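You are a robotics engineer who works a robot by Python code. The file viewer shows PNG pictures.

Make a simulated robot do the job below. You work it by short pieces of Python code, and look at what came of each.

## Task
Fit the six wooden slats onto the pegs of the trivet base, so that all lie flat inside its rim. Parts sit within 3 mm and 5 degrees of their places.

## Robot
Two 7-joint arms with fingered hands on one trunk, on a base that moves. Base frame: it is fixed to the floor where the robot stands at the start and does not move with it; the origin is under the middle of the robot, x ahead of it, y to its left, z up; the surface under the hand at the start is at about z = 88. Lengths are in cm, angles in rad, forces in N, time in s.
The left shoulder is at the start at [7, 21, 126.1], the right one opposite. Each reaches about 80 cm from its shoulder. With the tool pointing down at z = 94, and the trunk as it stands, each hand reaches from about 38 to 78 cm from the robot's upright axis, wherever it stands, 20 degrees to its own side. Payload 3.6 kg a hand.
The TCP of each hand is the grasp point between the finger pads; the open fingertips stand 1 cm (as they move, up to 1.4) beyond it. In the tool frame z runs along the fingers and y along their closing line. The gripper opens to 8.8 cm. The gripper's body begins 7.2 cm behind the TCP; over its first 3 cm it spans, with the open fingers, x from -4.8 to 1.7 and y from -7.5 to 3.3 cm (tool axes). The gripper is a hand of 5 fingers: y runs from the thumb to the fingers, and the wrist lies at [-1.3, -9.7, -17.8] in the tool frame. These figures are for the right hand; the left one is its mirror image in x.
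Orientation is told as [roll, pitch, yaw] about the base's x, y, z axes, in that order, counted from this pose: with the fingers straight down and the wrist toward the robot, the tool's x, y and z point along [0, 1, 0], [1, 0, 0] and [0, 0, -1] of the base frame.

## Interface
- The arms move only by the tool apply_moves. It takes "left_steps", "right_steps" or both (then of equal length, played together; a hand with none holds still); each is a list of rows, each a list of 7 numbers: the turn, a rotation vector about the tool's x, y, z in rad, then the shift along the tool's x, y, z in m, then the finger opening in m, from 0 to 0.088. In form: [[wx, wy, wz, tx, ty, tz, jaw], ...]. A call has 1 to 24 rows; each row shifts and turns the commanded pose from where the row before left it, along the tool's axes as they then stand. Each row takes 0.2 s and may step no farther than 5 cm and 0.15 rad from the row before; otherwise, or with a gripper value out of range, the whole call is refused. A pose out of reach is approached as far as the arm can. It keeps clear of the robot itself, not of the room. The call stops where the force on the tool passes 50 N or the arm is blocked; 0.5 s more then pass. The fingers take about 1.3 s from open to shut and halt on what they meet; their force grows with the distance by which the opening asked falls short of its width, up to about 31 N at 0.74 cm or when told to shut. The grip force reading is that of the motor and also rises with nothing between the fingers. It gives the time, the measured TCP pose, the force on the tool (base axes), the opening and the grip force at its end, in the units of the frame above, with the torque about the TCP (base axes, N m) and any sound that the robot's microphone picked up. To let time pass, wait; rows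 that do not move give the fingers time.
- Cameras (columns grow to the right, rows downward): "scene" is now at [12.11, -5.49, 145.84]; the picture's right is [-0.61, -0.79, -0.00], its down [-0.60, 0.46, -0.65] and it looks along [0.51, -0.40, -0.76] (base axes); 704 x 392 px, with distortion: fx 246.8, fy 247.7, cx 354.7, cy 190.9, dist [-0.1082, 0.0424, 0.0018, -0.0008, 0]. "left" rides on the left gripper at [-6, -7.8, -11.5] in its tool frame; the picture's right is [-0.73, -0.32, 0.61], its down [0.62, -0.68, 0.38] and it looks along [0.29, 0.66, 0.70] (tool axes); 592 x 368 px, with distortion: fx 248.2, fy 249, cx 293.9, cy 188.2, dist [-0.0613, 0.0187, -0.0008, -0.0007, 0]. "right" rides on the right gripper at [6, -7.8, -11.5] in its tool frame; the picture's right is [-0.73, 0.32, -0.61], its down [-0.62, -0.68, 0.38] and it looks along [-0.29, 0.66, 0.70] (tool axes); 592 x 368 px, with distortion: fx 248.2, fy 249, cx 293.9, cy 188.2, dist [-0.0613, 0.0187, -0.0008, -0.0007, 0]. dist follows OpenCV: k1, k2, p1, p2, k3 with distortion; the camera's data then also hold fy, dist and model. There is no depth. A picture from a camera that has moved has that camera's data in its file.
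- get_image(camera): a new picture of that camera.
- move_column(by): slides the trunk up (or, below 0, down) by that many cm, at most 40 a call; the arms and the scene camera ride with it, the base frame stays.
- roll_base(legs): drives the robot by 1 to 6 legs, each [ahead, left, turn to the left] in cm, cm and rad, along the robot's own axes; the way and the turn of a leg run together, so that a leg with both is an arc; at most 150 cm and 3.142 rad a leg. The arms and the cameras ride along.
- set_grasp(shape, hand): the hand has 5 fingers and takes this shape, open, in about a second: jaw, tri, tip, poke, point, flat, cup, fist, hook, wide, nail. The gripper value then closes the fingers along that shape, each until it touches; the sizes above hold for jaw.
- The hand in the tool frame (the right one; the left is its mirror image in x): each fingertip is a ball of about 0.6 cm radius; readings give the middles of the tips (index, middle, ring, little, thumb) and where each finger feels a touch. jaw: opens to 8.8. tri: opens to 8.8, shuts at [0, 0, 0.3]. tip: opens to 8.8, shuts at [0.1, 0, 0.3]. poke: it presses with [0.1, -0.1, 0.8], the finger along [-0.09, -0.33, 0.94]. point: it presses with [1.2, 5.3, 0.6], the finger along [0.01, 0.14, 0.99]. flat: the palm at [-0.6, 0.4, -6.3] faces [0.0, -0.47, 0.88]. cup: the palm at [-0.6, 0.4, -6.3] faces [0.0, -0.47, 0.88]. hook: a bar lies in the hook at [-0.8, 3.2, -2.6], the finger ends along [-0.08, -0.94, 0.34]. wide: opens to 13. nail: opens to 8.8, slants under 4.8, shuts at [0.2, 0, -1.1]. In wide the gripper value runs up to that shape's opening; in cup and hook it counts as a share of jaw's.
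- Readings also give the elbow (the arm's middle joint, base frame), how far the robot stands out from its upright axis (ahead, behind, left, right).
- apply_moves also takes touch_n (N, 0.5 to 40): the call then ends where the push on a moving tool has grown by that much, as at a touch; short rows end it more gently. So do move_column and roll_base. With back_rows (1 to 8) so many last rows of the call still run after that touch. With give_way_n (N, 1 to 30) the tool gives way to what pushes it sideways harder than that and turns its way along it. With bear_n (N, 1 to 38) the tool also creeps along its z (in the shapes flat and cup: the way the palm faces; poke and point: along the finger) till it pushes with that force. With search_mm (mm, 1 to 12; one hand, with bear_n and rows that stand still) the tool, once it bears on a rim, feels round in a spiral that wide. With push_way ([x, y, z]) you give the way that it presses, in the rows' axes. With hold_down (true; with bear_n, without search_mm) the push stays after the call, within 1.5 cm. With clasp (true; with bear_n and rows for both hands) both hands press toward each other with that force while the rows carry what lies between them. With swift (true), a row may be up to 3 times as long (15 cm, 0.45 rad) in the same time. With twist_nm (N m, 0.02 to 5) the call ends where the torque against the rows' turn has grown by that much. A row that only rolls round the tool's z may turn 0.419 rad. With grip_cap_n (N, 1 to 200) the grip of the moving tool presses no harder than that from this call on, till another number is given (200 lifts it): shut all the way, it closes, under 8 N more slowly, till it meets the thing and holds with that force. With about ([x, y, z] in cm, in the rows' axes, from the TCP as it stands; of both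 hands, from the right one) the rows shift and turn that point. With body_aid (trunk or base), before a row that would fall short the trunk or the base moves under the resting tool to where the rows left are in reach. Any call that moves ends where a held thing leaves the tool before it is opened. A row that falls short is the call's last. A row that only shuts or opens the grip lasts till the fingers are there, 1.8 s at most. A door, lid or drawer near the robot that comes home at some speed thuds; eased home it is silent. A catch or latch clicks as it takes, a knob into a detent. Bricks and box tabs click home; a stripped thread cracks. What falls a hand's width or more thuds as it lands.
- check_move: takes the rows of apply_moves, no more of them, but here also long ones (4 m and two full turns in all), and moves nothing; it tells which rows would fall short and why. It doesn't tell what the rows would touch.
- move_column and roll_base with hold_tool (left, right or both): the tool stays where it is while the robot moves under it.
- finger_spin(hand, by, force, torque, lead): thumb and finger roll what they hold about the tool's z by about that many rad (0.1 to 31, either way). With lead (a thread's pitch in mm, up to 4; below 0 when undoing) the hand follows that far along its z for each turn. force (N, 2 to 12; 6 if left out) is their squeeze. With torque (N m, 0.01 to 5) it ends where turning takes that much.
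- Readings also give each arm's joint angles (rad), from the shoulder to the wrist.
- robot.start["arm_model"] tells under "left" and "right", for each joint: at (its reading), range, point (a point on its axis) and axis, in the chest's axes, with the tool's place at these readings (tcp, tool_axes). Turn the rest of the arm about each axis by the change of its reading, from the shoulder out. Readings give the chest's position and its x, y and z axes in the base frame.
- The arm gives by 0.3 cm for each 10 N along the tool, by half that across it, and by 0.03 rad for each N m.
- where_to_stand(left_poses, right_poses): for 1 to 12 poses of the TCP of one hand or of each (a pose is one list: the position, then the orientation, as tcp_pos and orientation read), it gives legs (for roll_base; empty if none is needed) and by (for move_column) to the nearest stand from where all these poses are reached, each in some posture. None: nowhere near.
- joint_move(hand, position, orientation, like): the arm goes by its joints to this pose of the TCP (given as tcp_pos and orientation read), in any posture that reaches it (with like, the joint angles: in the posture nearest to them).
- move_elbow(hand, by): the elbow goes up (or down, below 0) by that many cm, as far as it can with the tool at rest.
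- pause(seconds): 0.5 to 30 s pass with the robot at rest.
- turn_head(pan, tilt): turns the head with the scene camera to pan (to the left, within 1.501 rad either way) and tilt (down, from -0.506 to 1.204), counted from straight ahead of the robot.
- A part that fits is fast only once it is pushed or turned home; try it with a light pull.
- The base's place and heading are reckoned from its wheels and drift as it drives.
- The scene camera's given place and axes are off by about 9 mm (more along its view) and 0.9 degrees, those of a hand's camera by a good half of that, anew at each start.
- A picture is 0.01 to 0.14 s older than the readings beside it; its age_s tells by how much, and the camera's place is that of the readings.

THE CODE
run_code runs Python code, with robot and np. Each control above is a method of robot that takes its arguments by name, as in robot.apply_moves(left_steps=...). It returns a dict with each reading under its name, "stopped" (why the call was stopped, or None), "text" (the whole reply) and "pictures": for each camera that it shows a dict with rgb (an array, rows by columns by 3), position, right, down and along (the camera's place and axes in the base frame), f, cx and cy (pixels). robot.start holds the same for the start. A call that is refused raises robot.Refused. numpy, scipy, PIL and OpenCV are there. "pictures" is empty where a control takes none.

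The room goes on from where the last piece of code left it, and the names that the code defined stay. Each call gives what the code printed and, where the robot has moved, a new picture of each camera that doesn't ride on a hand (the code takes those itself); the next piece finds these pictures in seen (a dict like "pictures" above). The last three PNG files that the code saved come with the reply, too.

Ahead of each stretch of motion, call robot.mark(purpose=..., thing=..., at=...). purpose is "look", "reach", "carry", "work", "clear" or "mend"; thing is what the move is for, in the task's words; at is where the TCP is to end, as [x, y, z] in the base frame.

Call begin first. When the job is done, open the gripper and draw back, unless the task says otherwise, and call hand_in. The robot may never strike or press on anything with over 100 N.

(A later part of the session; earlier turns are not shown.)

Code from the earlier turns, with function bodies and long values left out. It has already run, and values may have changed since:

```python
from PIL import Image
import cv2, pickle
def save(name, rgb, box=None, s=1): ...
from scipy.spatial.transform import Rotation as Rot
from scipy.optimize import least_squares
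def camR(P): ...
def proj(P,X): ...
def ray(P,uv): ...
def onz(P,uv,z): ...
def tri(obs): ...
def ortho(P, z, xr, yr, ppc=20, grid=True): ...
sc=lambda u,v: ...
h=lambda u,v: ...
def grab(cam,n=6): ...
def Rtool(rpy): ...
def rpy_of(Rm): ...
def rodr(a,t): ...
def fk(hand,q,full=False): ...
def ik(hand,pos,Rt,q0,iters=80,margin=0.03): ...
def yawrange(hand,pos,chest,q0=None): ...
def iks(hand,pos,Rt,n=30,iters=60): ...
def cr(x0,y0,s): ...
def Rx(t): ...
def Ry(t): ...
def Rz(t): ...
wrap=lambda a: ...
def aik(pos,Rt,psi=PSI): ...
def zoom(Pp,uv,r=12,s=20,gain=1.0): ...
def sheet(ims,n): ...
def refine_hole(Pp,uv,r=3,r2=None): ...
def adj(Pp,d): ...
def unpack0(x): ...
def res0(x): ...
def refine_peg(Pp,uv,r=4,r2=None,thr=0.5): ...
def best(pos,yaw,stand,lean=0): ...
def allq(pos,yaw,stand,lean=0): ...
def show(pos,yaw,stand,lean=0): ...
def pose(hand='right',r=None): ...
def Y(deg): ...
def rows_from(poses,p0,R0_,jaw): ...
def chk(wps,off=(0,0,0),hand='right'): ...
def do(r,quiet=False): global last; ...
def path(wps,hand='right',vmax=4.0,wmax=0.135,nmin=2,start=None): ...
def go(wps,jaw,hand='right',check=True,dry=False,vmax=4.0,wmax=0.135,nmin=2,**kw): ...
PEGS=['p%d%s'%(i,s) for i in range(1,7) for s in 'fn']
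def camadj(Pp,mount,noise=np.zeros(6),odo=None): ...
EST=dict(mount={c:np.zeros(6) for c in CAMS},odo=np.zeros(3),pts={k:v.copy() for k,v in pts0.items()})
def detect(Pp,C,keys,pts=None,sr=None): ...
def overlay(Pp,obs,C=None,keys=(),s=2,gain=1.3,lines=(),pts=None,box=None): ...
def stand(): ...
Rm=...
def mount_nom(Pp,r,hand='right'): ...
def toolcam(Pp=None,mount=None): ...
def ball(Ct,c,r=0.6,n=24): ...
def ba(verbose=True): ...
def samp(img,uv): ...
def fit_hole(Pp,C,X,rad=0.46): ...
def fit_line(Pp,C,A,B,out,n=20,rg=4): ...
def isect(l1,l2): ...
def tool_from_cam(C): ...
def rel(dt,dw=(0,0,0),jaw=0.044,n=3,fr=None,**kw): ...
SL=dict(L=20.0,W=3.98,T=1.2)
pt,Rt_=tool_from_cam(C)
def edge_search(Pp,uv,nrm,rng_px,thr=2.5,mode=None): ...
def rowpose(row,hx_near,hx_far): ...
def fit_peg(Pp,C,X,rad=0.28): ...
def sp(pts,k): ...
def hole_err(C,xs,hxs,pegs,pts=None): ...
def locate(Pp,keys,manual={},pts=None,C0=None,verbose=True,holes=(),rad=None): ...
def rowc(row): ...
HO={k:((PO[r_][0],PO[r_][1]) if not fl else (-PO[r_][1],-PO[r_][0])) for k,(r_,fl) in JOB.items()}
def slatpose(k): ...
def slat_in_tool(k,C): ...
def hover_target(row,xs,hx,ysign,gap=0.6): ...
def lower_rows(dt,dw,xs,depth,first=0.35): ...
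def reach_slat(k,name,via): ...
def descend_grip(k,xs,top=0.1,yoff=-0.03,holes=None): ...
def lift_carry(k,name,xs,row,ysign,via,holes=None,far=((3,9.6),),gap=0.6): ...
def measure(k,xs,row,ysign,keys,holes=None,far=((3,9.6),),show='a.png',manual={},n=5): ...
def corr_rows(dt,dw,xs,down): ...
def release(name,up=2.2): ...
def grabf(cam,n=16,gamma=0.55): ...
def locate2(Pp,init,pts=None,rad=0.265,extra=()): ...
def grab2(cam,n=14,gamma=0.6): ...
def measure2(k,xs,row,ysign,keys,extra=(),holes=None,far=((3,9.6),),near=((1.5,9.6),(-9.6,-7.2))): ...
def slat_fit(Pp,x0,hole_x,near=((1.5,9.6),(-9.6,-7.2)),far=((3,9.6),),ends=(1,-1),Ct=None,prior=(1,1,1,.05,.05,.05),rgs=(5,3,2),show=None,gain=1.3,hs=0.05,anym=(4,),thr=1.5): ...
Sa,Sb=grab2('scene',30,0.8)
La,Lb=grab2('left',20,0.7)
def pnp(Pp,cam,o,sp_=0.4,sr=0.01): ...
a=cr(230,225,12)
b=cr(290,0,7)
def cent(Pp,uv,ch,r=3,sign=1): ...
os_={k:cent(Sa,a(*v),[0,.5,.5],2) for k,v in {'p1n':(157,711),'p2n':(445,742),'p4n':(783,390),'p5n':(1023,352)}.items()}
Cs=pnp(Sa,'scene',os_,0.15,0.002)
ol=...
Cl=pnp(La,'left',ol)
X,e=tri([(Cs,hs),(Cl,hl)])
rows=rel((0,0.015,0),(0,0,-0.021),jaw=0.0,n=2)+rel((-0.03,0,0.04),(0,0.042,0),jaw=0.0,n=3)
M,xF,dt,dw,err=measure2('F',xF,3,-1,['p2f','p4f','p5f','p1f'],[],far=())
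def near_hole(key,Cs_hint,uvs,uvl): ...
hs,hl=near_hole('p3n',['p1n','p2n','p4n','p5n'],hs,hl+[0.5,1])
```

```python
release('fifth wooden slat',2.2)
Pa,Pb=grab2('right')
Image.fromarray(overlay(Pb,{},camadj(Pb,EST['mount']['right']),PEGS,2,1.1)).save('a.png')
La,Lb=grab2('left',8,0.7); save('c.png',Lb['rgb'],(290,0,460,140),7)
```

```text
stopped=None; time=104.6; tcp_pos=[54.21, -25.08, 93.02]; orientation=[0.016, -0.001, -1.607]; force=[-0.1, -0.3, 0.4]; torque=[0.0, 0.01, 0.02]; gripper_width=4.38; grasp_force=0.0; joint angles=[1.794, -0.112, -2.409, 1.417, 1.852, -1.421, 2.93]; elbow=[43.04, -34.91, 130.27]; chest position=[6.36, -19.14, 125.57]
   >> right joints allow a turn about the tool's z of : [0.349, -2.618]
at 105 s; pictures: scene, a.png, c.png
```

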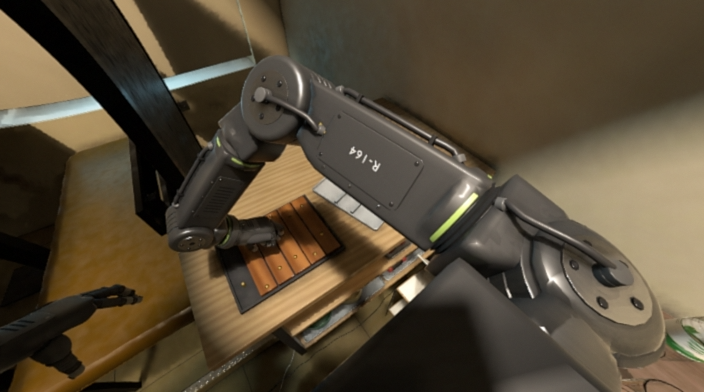

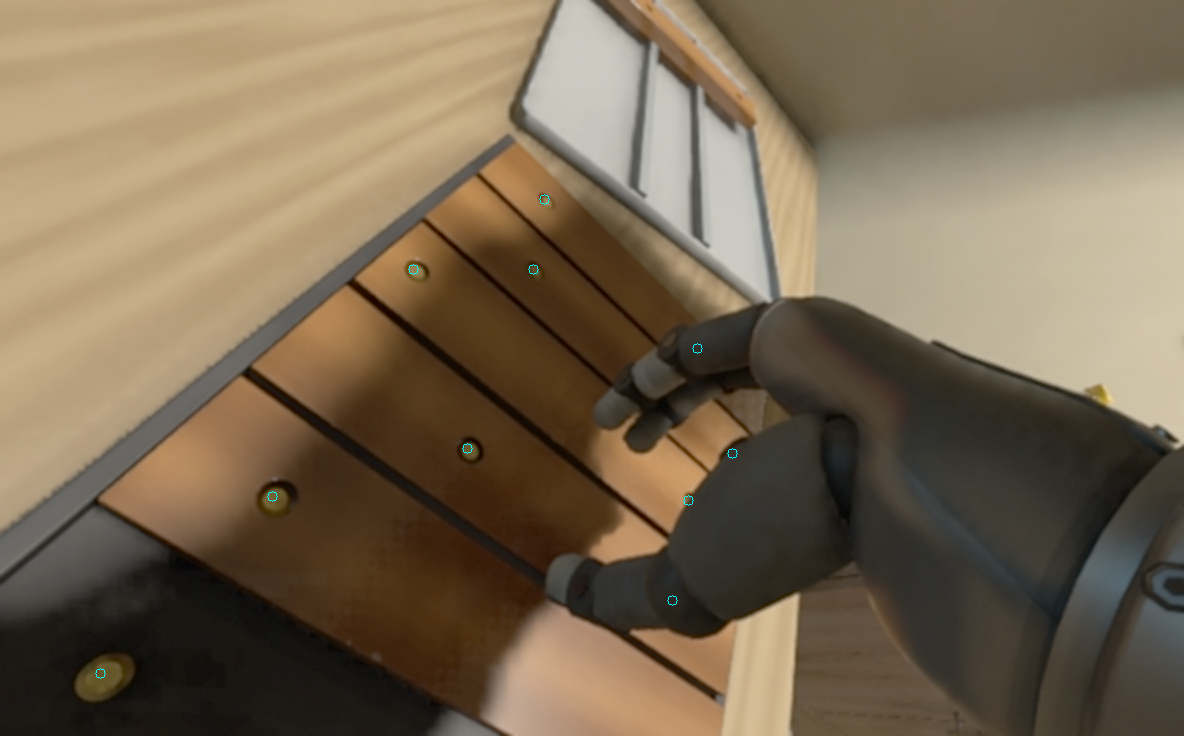

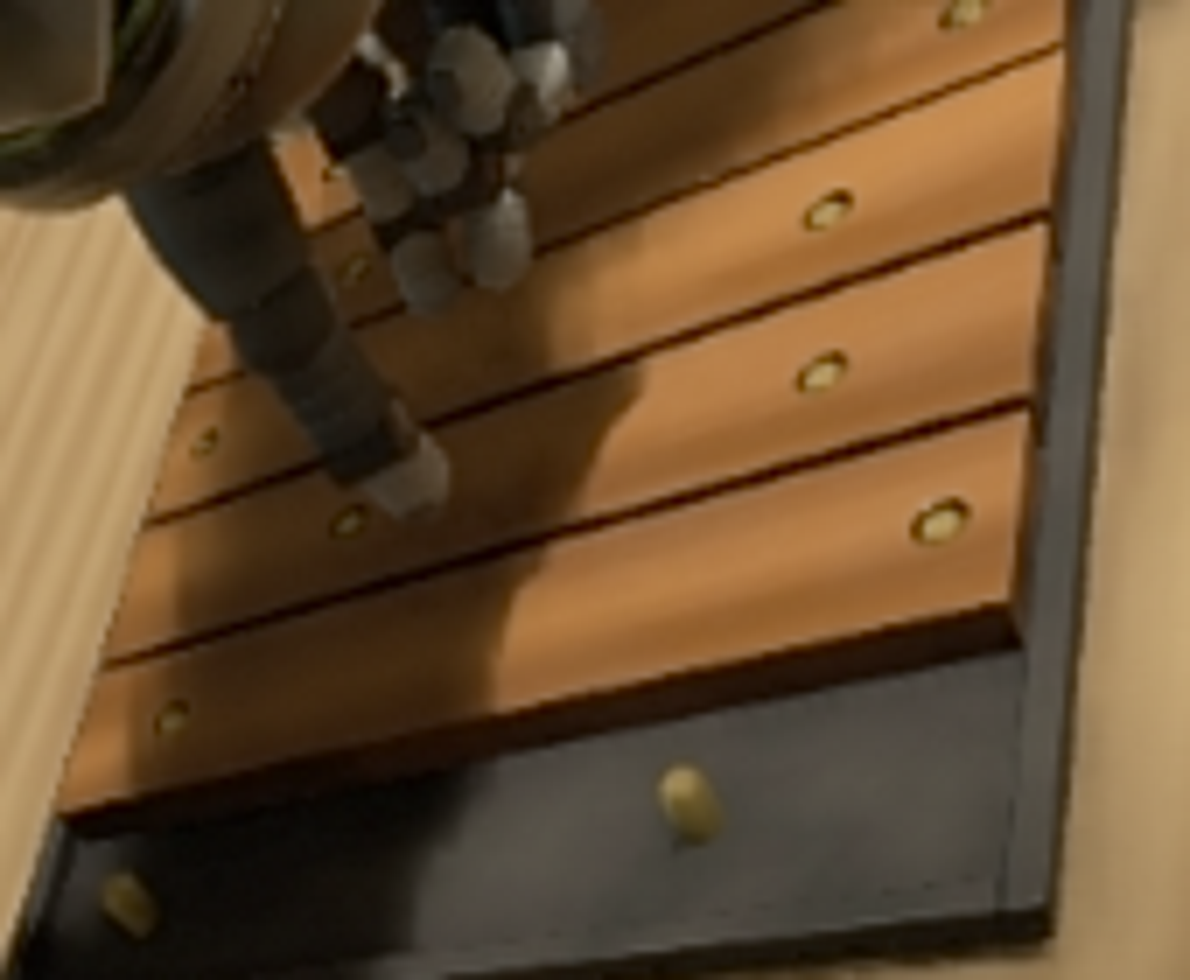

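```python
R26,x0=reach_slat('E','sixth wooden slat',[(55,-38,94.6,-88),(58.4,-65,95,-78)])
Pa,Pb=grab2('right')
xE,info=slat_fit(Pa,x0+[0,-0.2,0,0,0,-0.015],[HO['E'][0]],near=((0,9.6),(-9.6,-6.5)),far=((2,9.6),),prior=(1,1,.1,.004,.004,.03),rgs=(8,4,2),show='a.png',gain=2,hs=0.02,anym=(4,5),thr=0.8); print(xE,info)
```

```text
stopped=None; time=108.4; tcp_pos=[59.26, -71.91, 93.57]; orientation=[-0.003, -0.001, -1.334]; force=[0.1, -0.1, -0.2]; torque=[-0.01, 0.0, -0.01]; gripper_width=4.38; grasp_force=0.0; joint angles=[1.702, 1.049, -2.246, 1.363, 1.054, -1.154, 1.909]; elbow=[30.38, -65.82, 125.88]; chest position=[6.19, -19.39, 125.2]
   >> right joints allow a turn about the tool's z of : [0.873, -1.047]
model [-0.021  0.047  2.757  0.004  0.006  0.002]
[ 0.031 -0.221  2.688  0.007  0.008 -0.05  -0.041  0.019] 0:20/30/0.13 1:22/24/0.13 2:11/12/-0.15 3:18/20/0.02 4:6/8/0.13 5:9/10/-0.04
at 108 s; pictures: scene, a.png
```

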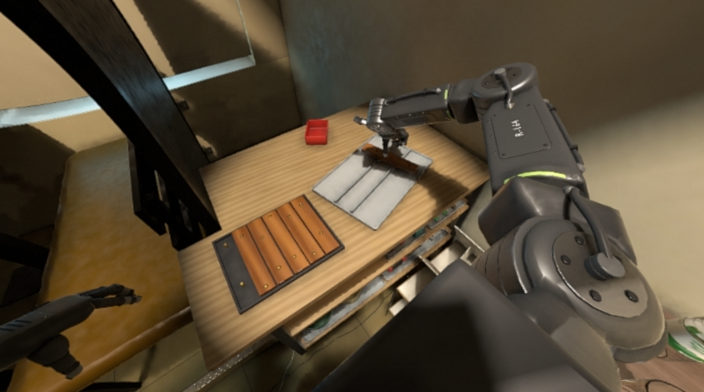

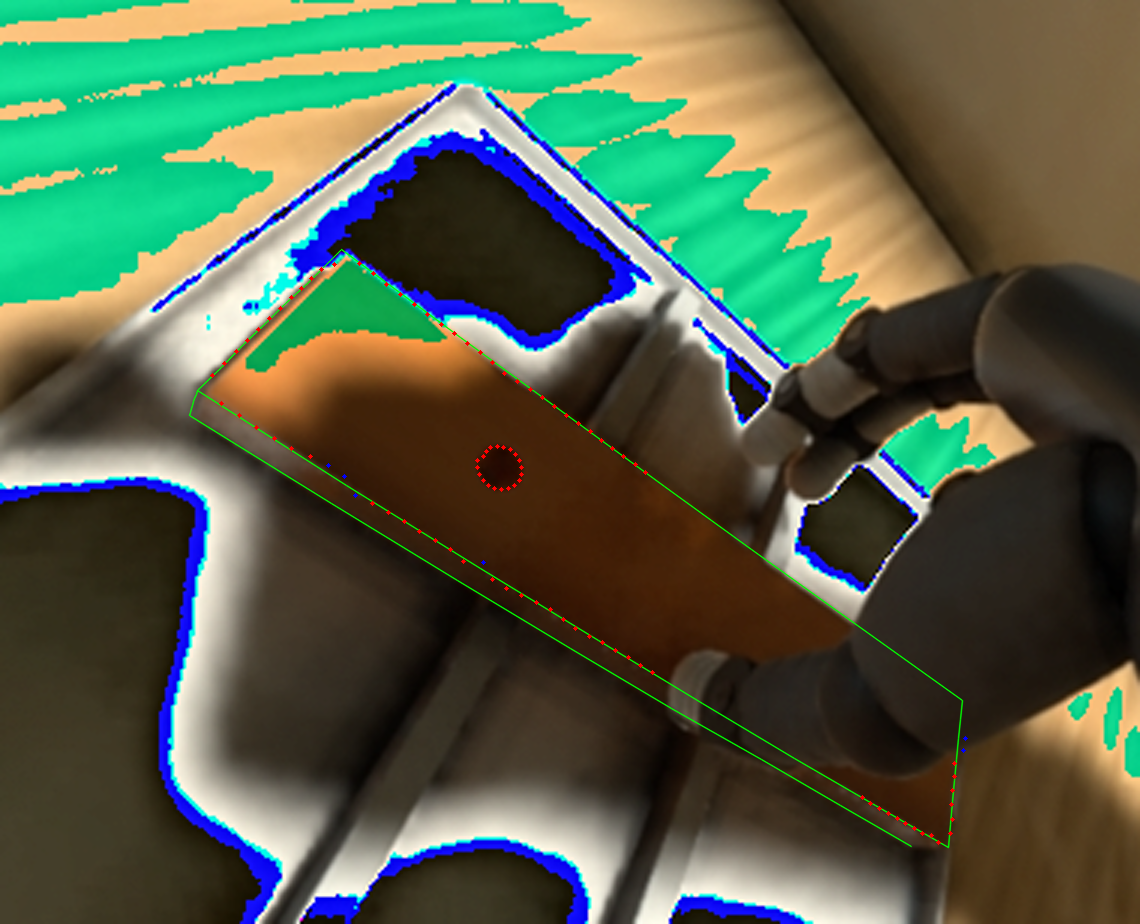

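```python
rows=rel((xE[0]+xE[6],xE[1],1.2),(0,0,xE[5]),jaw=0.043,n=2)+rel((0,0,xE[2]+0.03-0.06-1.2),jaw=0.043,fr=[1,0.7,0.3])
r=do(robot.apply_moves(right_steps=rows,touch_n=4))
EK=dict(near=((1.5,9.6),(-9.6,-7.2)),far=((2.5,9.6),),anym=(4,5),thr=0.8,hs=0.02)
Pa,Pb=grab2('right',8)
x1,info=slat_fit(Pa,[0,0,0.06,0.005,0.005,0],[HO['E'][0]],prior=(1,1,.15,.004,.004,.03),show='a.png',gain=1.9,**EK); print(x1,info)
if not r['stopped'] and abs(x1[1])<0.3 and -0.12<x1[2]<0.18:
    r=do(robot.apply_moves(right_steps=[[0,0,0,0,0,0,0.0]],grip_cap_n=15)); print(r['right_fingertips'])
    Pa,Pb=grab2('right',8)
    xE,info=slat_fit(Pa,x1,[HO['E'][0]],prior=(1,1,.1,.01,.01,.03),show='a.png',gain=1.9,**EK); print(xE,info)
```

```text
stopped=None; time=110.0; tcp_pos=[59.15, -71.71, 91.09]; orientation=[-0.002, 0.007, -1.283]; force=[-0.1, -0.7, 0.1]; torque=[0.03, 0.02, -0.04]; gripper_width=4.38; grasp_force=0.0; joint angles=[1.59, 1.058, -2.161, 1.344, 0.995, -1.105, 1.89]; elbow=[30.0, -65.95, 123.71]; chest position=[6.36, -19.23, 125.18]
   >> right joints allow a turn about the tool's z of : [0.873, -1.047]
[-0.075  0.009  0.174  0.004  0.006  0.002  0.006  0.012] 0:17/25/-0.19 1:22/22/0.01 2:12/12/0.02 3:20/20/0.01 4:7/8/0.09 5:6/8/-0.28
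stopped=None; time=111.0; tcp_pos=[59.17, -71.69, 91.11]; orientation=[-0.001, 0.005, -1.282]; force=[0.2, -0.2, -0.2]; torque=[0.0, -0.03, 0.0]; gripper_width=3.53; grasp_force=14.6; joint angles=[1.59, 1.058, -2.161, 1.344, 0.995, -1.105, 1.89]; elbow=[30.0, -65.95, 123.71]; chest position=[6.37, -19.22, 125.18]
   >> left_mean force : [0.07, 0.12, -0.27]
   >> right_mean force : [-0.09, -0.19, 0.22]
   >> right_touch : [[0.72, 2.01, 0.3], [-0.73, 1.99, 0.21], None, None, [-0.08, -2.05, 0.19]]
   >> right joints allow a turn about the tool's z of : [0.873, -1.047]
[[0.74, 2.39, 0.33], [-0.71, 2.4, 0.23], [-2.08, -0.57, -4.91], [-2.98, -0.56, -5.42], [0.05, -2.4, 0.2]]
[-0.116  0.043  0.198  0.002  0.001  0.     0.     0.01 ] 0:7/25/-0.02 1:22/22/0.02 2:12/12/0.04 3:20/20/0.01 4:8/8/0.03 5:8/8/0.02
at 111 s; pictures: scene, a.png
```

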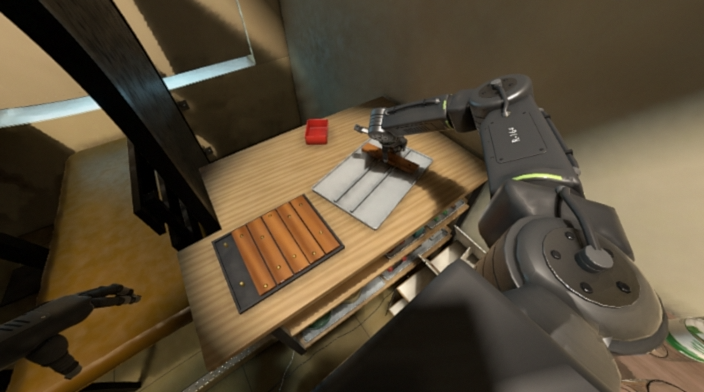

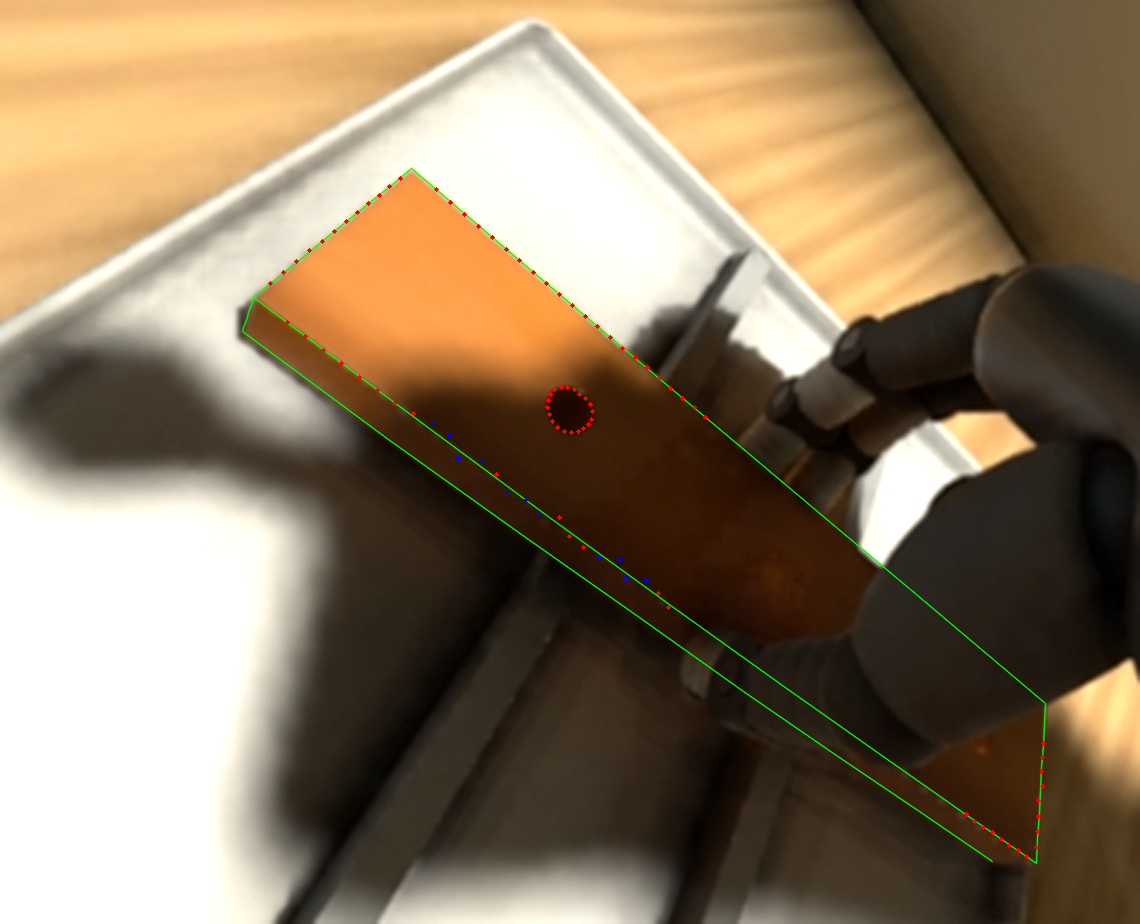

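```python
robot.mark(purpose='mend',thing='sixth wooden slat, a deeper grip',at=[59.1,-71.7,90.92])
r=do(robot.apply_moves(right_steps=[[0,0,0,0,0,0,0.042]]+rel((-0.06,0,0.17),jaw=0.042,n=1)+[[0,0,0,0,0,0,0.0]],grip_cap_n=15)); print(r['right_fingertips'])
Pa,Pb=grab2('right',8)
xE,info=slat_fit(Pa,[-0.05,0,0.04,0.003,0.003,0.003],[HO['E'][0]],prior=(1,1,.15,.01,.01,.03),show='a.png',gain=1.9,**EK); print(xE,info)
tg=hover_target(1,xE,HO['E'],1,0.7); print(tg)
print(chk([((59.2,-71.7,93.1),-73.5),((58,-63,95.2),-48),((54.5,-40,95.3),35),((54,-23,94.6),78),(tg[:3],tg[3]),((tg[0],tg[1],90.7),tg[3])])['text'].split('\n')[0])
```

```text
stopped=None; time=113.0; tcp_pos=[59.05, -71.77, 90.84]; orientation=[-0.001, 0.005, -1.282]; force=[-0.6, -0.6, 1.0]; torque=[-0.01, -0.01, -0.02]; gripper_width=3.37; grasp_force=15.0; joint angles=[1.587, 1.058, -2.162, 1.347, 0.99, -1.103, 1.895]; elbow=[30.25, -66.0, 123.69]; chest position=[6.37, -19.22, 125.19]
   >> right_touch : [[0.78, 2.01, 0.43], [-0.88, 1.98, 0.27], None, None, [-0.01, -1.99, 0.24]]
   >> right joints allow a turn about the tool's z of : [0.873, -1.047]
[[0.77, 2.41, 0.38], [-0.69, 2.39, 0.24], [-2.0, -0.62, -5.08], [-2.96, -0.67, -5.65], [0.01, -2.35, 0.13]]
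[-0.021  0.06   0.026 -0.001  0.003 -0.003  0.002  0.008] 0:9/25/-0.13 1:22/22/0.04 2:12/12/0.01 3:20/20/0.00 4:8/8/-0.03 5:8/8/-0.04
(np.float64(54.72746334034956), np.float64(-16.398885466283396), np.float64(91.90394345032226), np.float64(87.06186285733533), np.float64(-0.16967577559357866), np.float64(0.04078998581300013))
every row is in reach
at 113 s; pictures: scene, a.png
```

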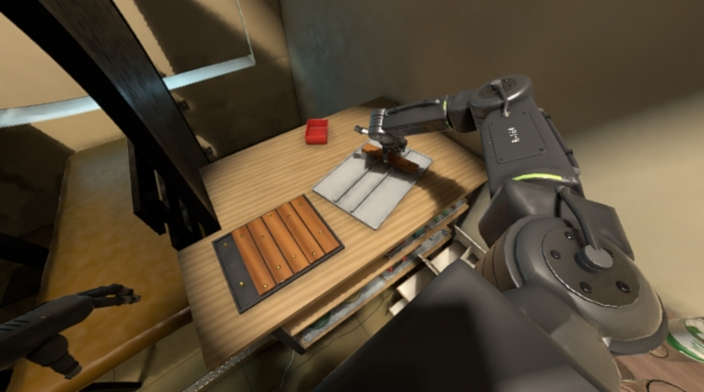

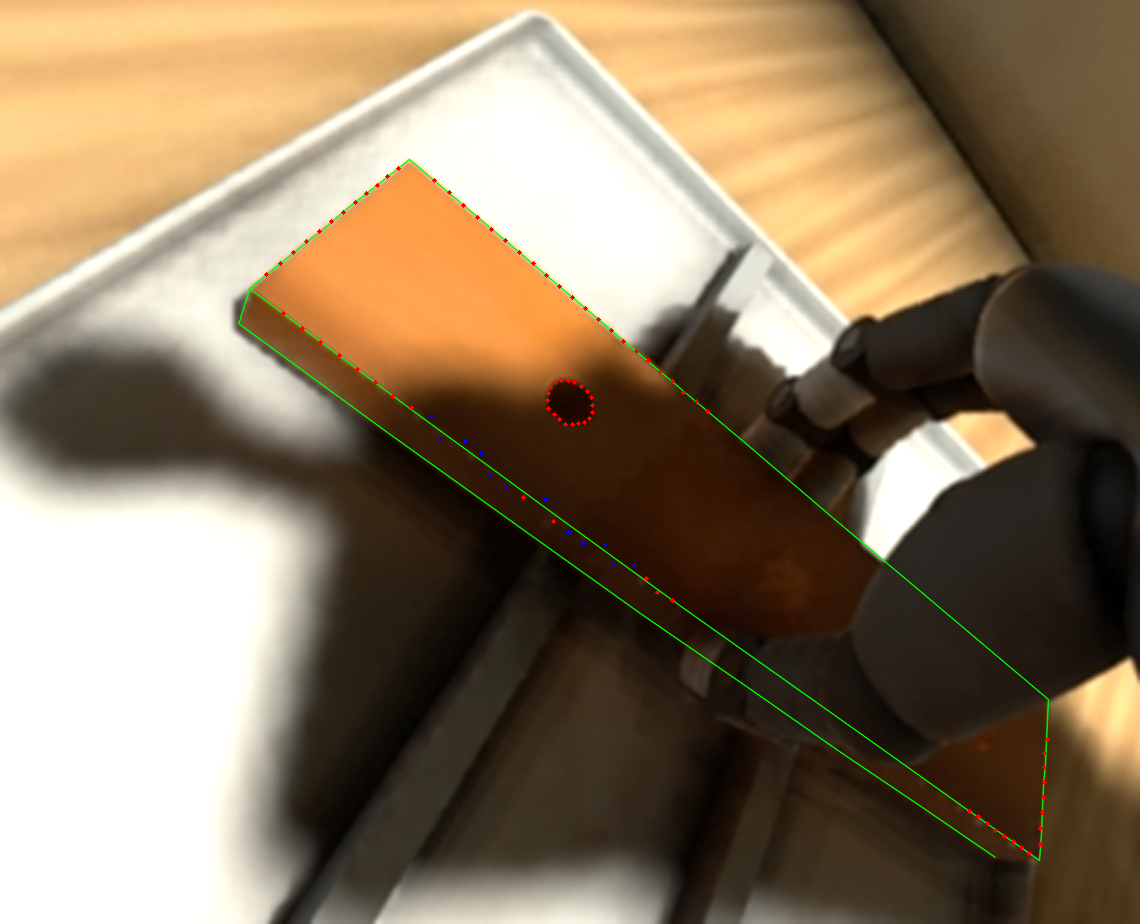

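```python
robot.mark(purpose='carry',thing='sixth wooden slat onto the pegs of row 1',at=[float(tg[0]),float(tg[1]),90.9])
r=do(robot.apply_moves(right_steps=rel((0,0,-2.2),jaw=0.0,fr=[0.6,1,0.8])))
Pa,Pb=grab2('right',8)
x2,info=slat_fit(Pa,xE,[HO['E'][0]],prior=(1,1,.15,.01,.01,.03),rgs=(4,3,2),**EK); print(x2,info)
tc=r.get('right_touch')
if not r['stopped'] and x2[2]<0.2 and abs(x2[4])<0.05 and tc and all(tc[i] is not None for i in (0,1,4)):
    xn=x2.copy(); xn[3]=0; xn[4]+=0.01; xn[1]=-0.03
    tg=hover_target(1,xn,HO['E'],1,0.75); print(tg)
    r=go([(58,-63,95.2,-48),(54.5,-40,95.3,35),(54.2,-23,94.6,78),(tg[0],tg[1]-0.6,93.4,tg[3]-1,tg[4],tg[5]),tg],0.0)
    M,xE,dt,dw,err=measure2('E',xn,1,1,['p2n','p3n'],[]); print(err)
    La,Lb=grab2('left',8,0.7); save('c.png',Lb['rgb'],(270,20,460,170),6)
```

```text
stopped=None; time=114.5; tcp_pos=[59.2, -71.69, 92.99]; orientation=[0.001, 0.006, -1.283]; force=[-0.1, 0.2, -0.6]; torque=[0.04, 0.03, 0.0]; gripper_width=3.29; grasp_force=15.2; joint angles=[1.616, 1.077, -2.149, 1.37, 0.995, -1.134, 1.871]; elbow=[29.64, -66.11, 125.11]; chest position=[6.23, -19.32, 125.94]
   >> right_touch : [[0.72, 1.94, 0.36], [-0.78, 1.9, 0.34], None, None, [-0.1, -2.01, 0.28]]
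   >> right joints allow a turn about the tool's z of : [0.873, -1.047]
[-0.015  0.01   0.007  0.008 -0.012 -0.023 -0.008  0.005] 0:7/25/0.02 1:22/22/0.09 2:4/12/-0.01 3:17/20/0.01 4:7/8/-0.02 5:8/8/-0.01
(np.float64(54.729014281270054), np.float64(-16.308792146253086), np.float64(91.93485845202686), np.float64(85.88985181894738), np.float64(0.09435417034868643), np.float64(0.0011085938733146597))
stopped=None; time=120.4; tcp_pos=[54.57, -16.56, 91.69]; orientation=[0.003, 0.007, 1.498]; force=[0.8, 0.3, -0.4]; torque=[0.0, 0.02, 0.01]; gripper_width=3.32; grasp_force=14.5; joint angles=[1.473, 0.393, -1.951, 1.536, 1.847, -0.567, -0.567]; elbow=[42.12, -49.38, 121.62]; chest position=[6.31, -19.19, 125.68]
   >> right_touch : [[0.79, 2.0, 0.36], [-0.79, 1.99, 0.3], None, None, [0.01, -1.98, 0.23]]
   >> right joints allow a turn about the tool's z of : [0.175, -1.047]
[-0.024  0.037  0.02   0.016 -0.02  -0.008  0.005  0.002] 0:25/25/-0.06 1:20/20/0.02 2:12/12/0.01 3:20/20/-0.01 4:8/8/-0.02 5:7/8/0.12
{'p2n': array([115.988, 224.342]), 'p3n': array([ 88.748, 352.679])}
locate2 [ 0.113 -0.103 -0.018 -0.    -0.     0.002  0.271] {'p2n': 24, 'p3n': 24} 0.11841294654762743
peg - hole: [[-0.027, 0.212, 0.373], [-0.016, 0.39, 0.629]] shift [-0.022  0.284  0.477] turn z -0.0144 y 0.0208 x -0.0200 tool [ 54.663 -16.631  91.675] [-0.001  0.004  1.5  ]
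0.3903837818389978
at 120 s; pictures: scene, a.png, c.png
```

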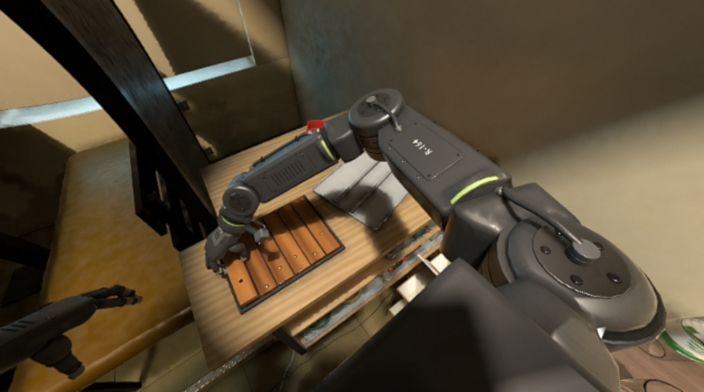

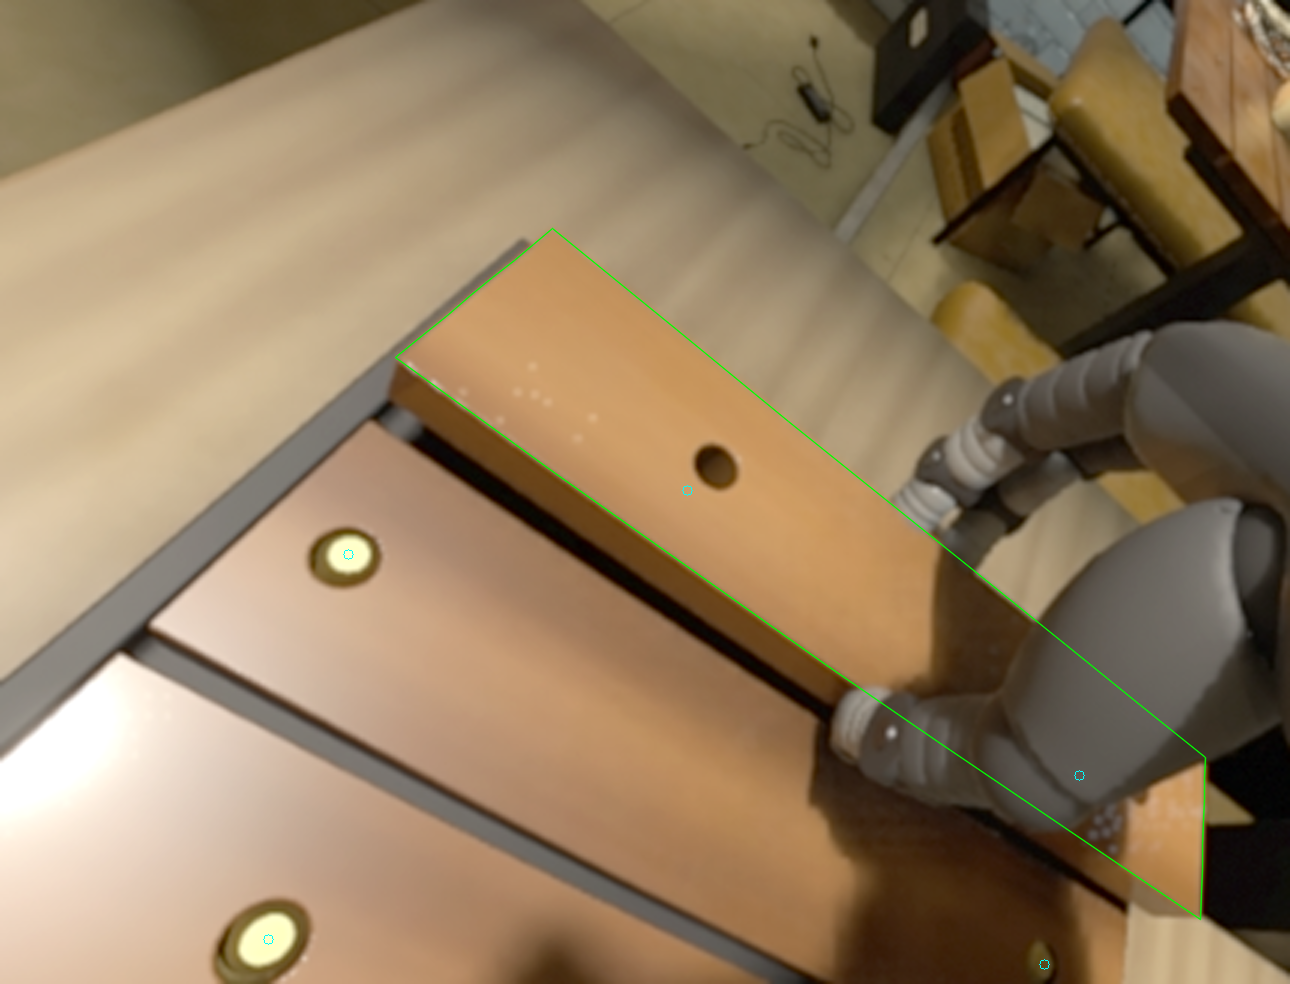

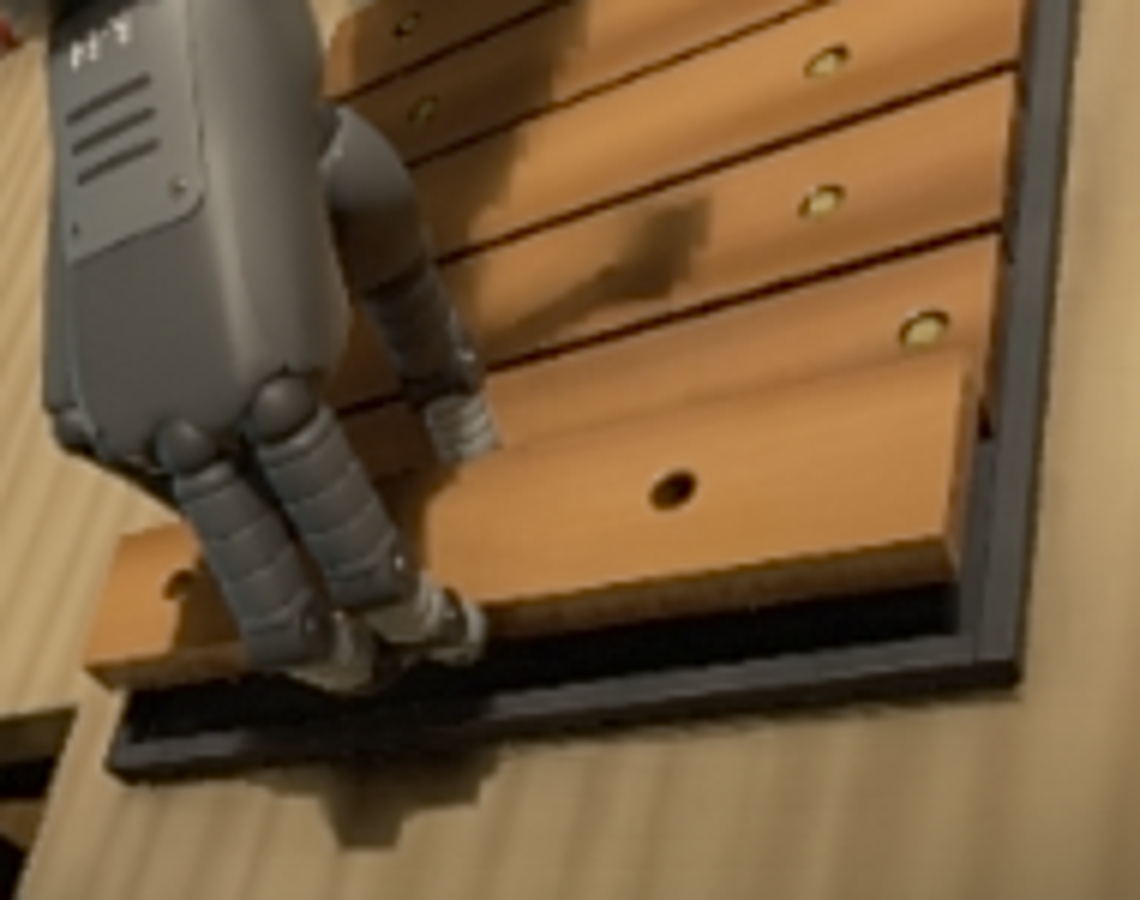

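```python
r=do(robot.apply_moves(right_steps=corr_rows(dt,dw*[0.5,1,1],xE,dt[2]-0.27)))
M,xE,dt,dw,err=measure2('E',xE,1,1,['p2n','p3n','p2f'],[]); print(err)
La,Lb=grab2('left',14,0.7)
Cl0=camadj(La,EST['mount']['left'],np.array([0.256,0.186,0.288,0.004,0,0.003]))
ol={k:cent(La,proj(Cl0,EST['pts'][k])[0],[0,.5,.5],3) for k in ('p2n','p3n','p4n','p5n','p5f','p6f')}
Cl=pnp(La,'left',ol)
pt,Rt_=tool_from_cam(M[2]); Rm=Rot.from_rotvec(xE[3:6]).as_matrix(); W=SL['W']
tw=lambda A:(np.array(A,float)@Rm.T+xE[:3])@Rt_.T+pt
box=tw([[10,-W/2,0],[10,W/2,0],[-10,W/2,0],[-10,-W/2,0],[10,-W/2,0]]); t_=np.linspace(0,2*np.pi,13)
hl_=[tw(np.c_[hx+xE[6]+.445*np.cos(t_),.445*np.sin(t_),0*t_]) for hx in HO['E']]
Image.fromarray(overlay(Lb,ol,Cl,list(ol),6,1.1,[box]+hl_,box=(270,0,460,170))).save('c.png')
```

```text
stopped=None; time=121.1; tcp_pos=[54.63, -16.1, 91.45]; orientation=[0.027, -0.004, 1.515]; force=[0.2, 0.2, -0.7]; torque=[0.03, -0.03, 0.0]; gripper_width=3.32; grasp_force=15.2; joint angles=[1.442, 0.386, -1.915, 1.499, 1.894, -0.602, -0.637]; elbow=[42.19, -49.53, 120.99]; chest position=[6.33, -19.18, 125.68]
   >> right_touch : [[0.76, 2.01, 0.4], [-0.67, 2.0, 0.33], None, None, [0.06, -1.95, 0.15]]
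   >> right joints allow a turn about the tool's z of : [0.175, -1.047]
[-0.032  0.035  0.019  0.018 -0.019 -0.008  0.013  0.003] 0:25/25/-0.05 1:20/20/-0.00 2:12/12/0.03 3:20/20/-0.00 4:8/8/-0.04 5:8/8/0.05
{'p2n': array([111.424, 226.908]), 'p3n': array([ 79.513, 358.667])}
locate2 [ 0.056 -0.052 -0.033 -0.    -0.     0.001  0.27 ] {'p2n': 24, 'p3n': 16} 0.10923192038341673
peg - hole: [[-0.04, -0.041, 0.316], [-0.03, -0.086, 0.234]] shift [-0.035 -0.059  0.282] turn z 0.0036 y -0.0066 x -0.0124 tool [ 54.706 -16.298  91.48 ] [ 0.026 -0.006  1.518]
0.09288860546839645
Traceback (most recent call last):
  File "code68", line 6, in <module>
    ol={k:cent(La,proj(Cl0,EST['pts'][k])[0],[0,.5,.5],3) for k in ('p2n','p3n','p4n','p5n','p5f','p6f')}
          ~~~~^^^^^^^^^^^^^^^^^^^^^^^^^^^^^^^^^^^^^^^^^^^
  File "code61", line 9, in cent
    m=np.clip((w-np.median(w))/(w.max()-np.median(w))-0.3,0,1); yy,xx=np.mgrid[-r:r+1,-r:r+1]
                                ~~~~~^^
ValueError: zero-size array to reduction operation maximum which has no identity
at 121 s; pictures: scene, a.png
```

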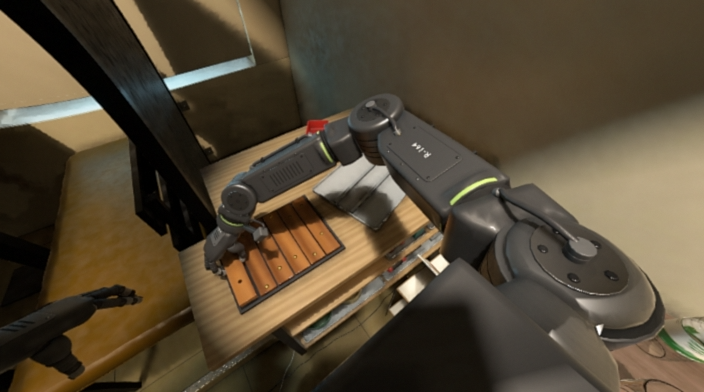

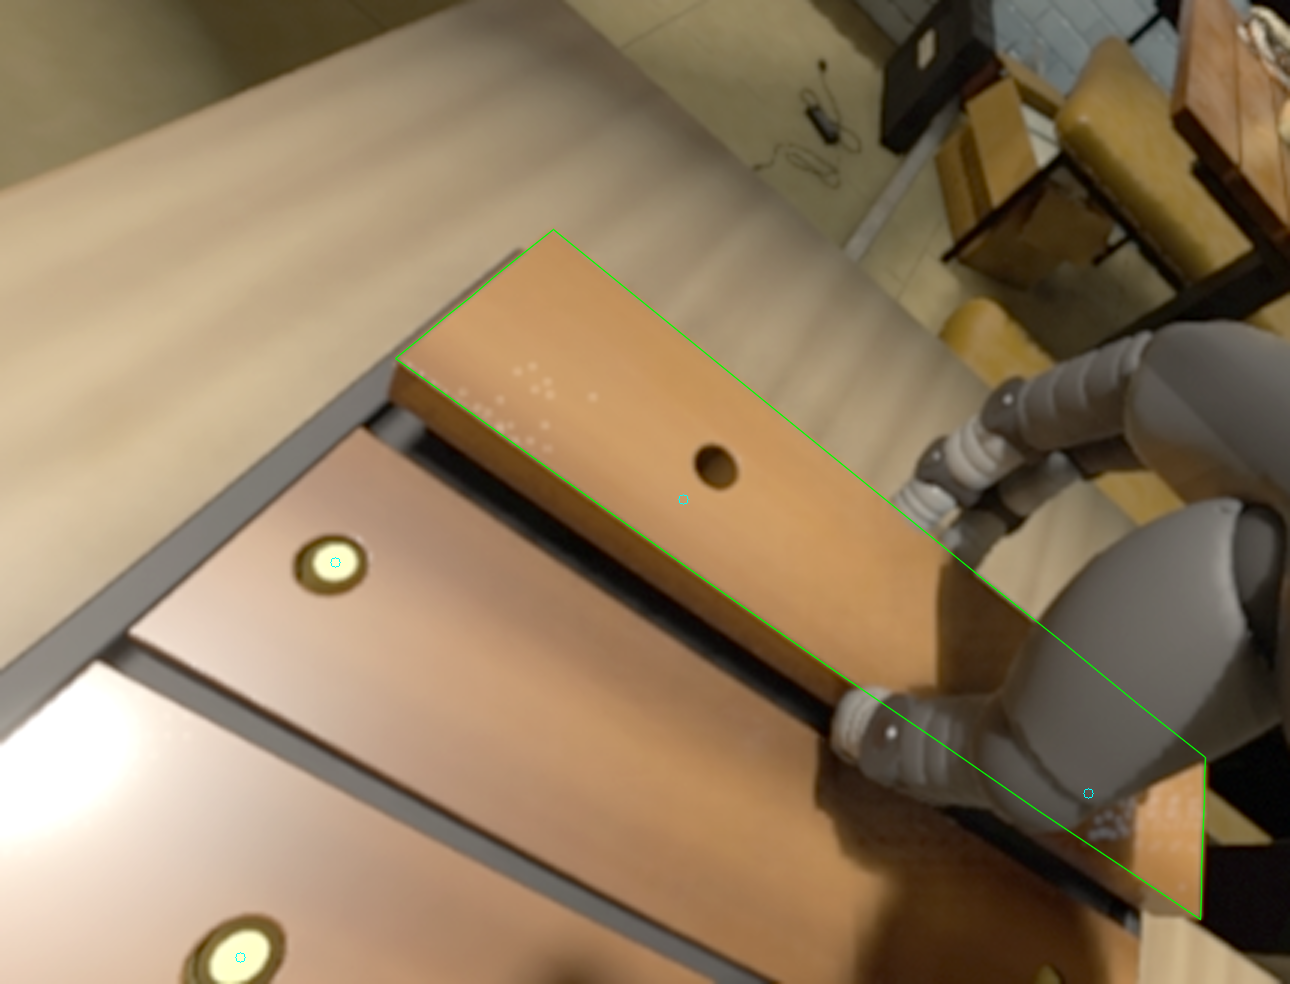

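```python
ol={k:cent(La,proj(Cl0,EST['pts'][k])[0],[0,.5,.5],3) for k in ('p2n','p3n','p4n','p5f','p6f')}
Cl=pnp(La,'left',ol)
pt,Rt_=tool_from_cam(M[2]); Rm=Rot.from_rotvec(xE[3:6]).as_matrix(); W=SL['W']
tw=lambda A:(np.array(A,float)@Rm.T+xE[:3])@Rt_.T+pt
box=tw([[10,-W/2,0],[10,W/2,0],[-10,W/2,0],[-10,-W/2,0],[10,-W/2,0]]); t_=np.linspace(0,2*np.pi,13)
hl_=[tw(np.c_[hx+xE[6]+.445*np.cos(t_),.445*np.sin(t_),0*t_]) for hx in HO['E']]
Image.fromarray(overlay(Lb,ol,Cl,list(ol),6,1.1,[box]+hl_,box=(270,0,460,170))).save('c.png')
```

```text
left [ 0.028 -0.214  0.201  0.013 -0.01   0.003] [-0.05 -0.15 -0.2  -0.09  0.36  0.23 -0.02  0.36 -0.11 -0.33]
at 121 s; pictures: c.png
```

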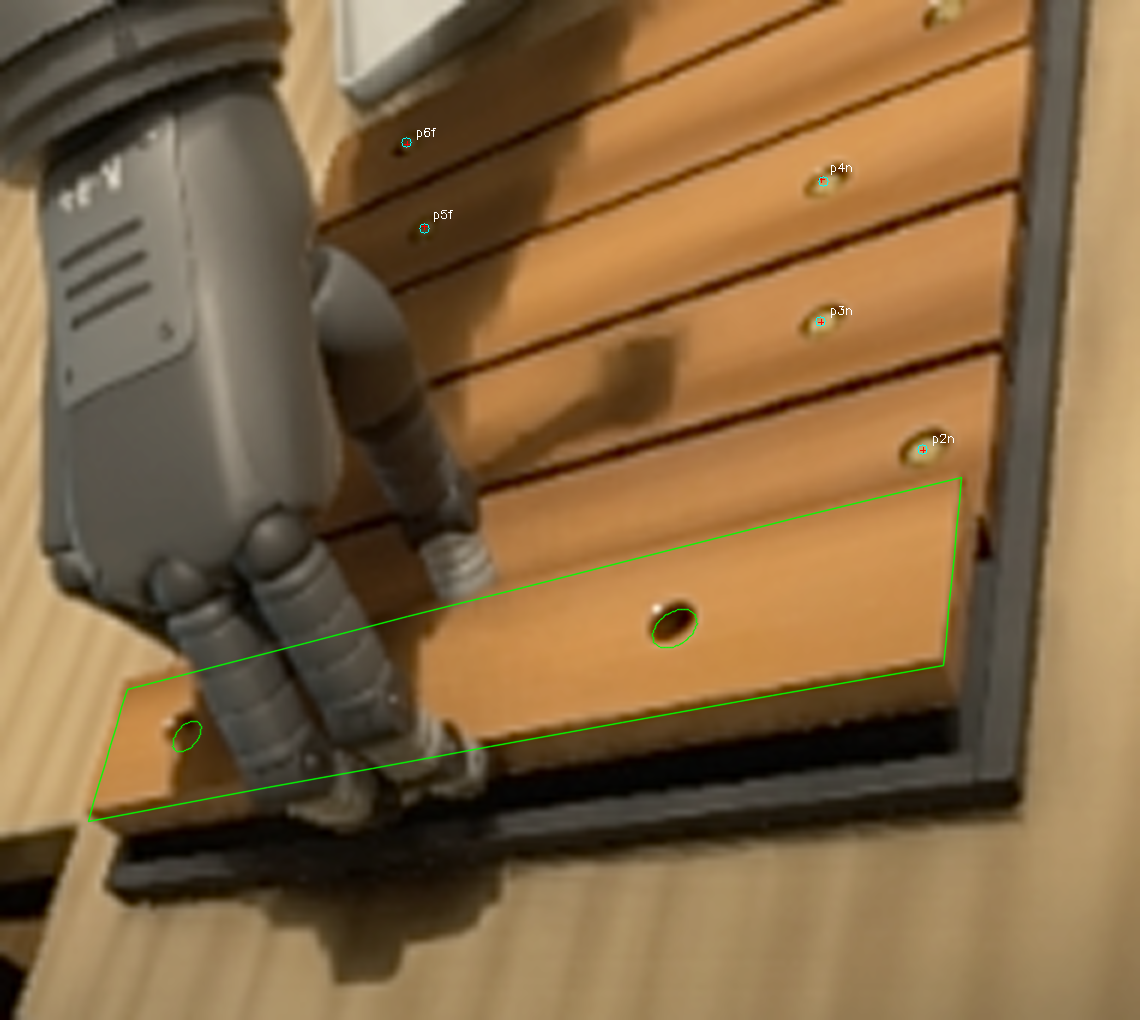

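```python
b=cr(290,0,7)
old={k:np.array(b(*v)) for k,v in {'p2n':(940,522),'p3n':(821,374),'p4n':(828,212),'p1n':(682,777),'p1f':(119,884),'p2f':(172,718),'p3f':(350,522),'p4f':(205,443)}.items()}
sh=np.mean([ol[k]-old[k] for k in ('p2n','p3n','p4n')],0); print(sh)
ol2={**{k:v+sh for k,v in old.items()},**ol}
Cl=pnp(La,'left',ol2)
Image.fromarray(overlay(Lb,ol2,Cl,list(ol2),6,1.1,[box]+hl_,box=(270,0,460,170))).save('c.png')
hn=cent(La,proj(Cl,tw([[HO['E'][0],0,0]]))[0]-[0,0.7],[1,0,0],6,-1)
print('near hole: left ray vs right estimate',onz(Cl,hn,tw([[HO['E'][0],0,0]])[0,2])-tw([[HO['E'][0]+xE[6],0,0]]))
hr=proj(M[2],tw([[HO['E'][0]+xE[6],0,0]]))[0]; X,e=tri([(Cl,hn),(M[2],hr)]); print(X-EST['pts']['p1n'],e, tw([[HO['E'][0]+xE[6],0,0]])-EST['pts']['p1n'])
```

```text
[-0.787  0.088]
left [0.334 0.107 0.08  0.003 0.001 0.001] [-0.09 -0.45 -0.23 -0.18  0.37  0.46 -0.05  0.3  -0.17  0.06  0.16 -0.03  0.25 -0.07  0.09 -0.02 -0.14  0.22 -0.19 -0.29]
near hole: left ray vs right estimate [[ 0.029 -0.053 -0.   ]]
[-0.026  0.038  1.55 ] [array([ 0.1, -0. ]), array([0.2, 0.1])] [[-0.029  0.058  1.516]]
at 121 s; pictures: c.png
```

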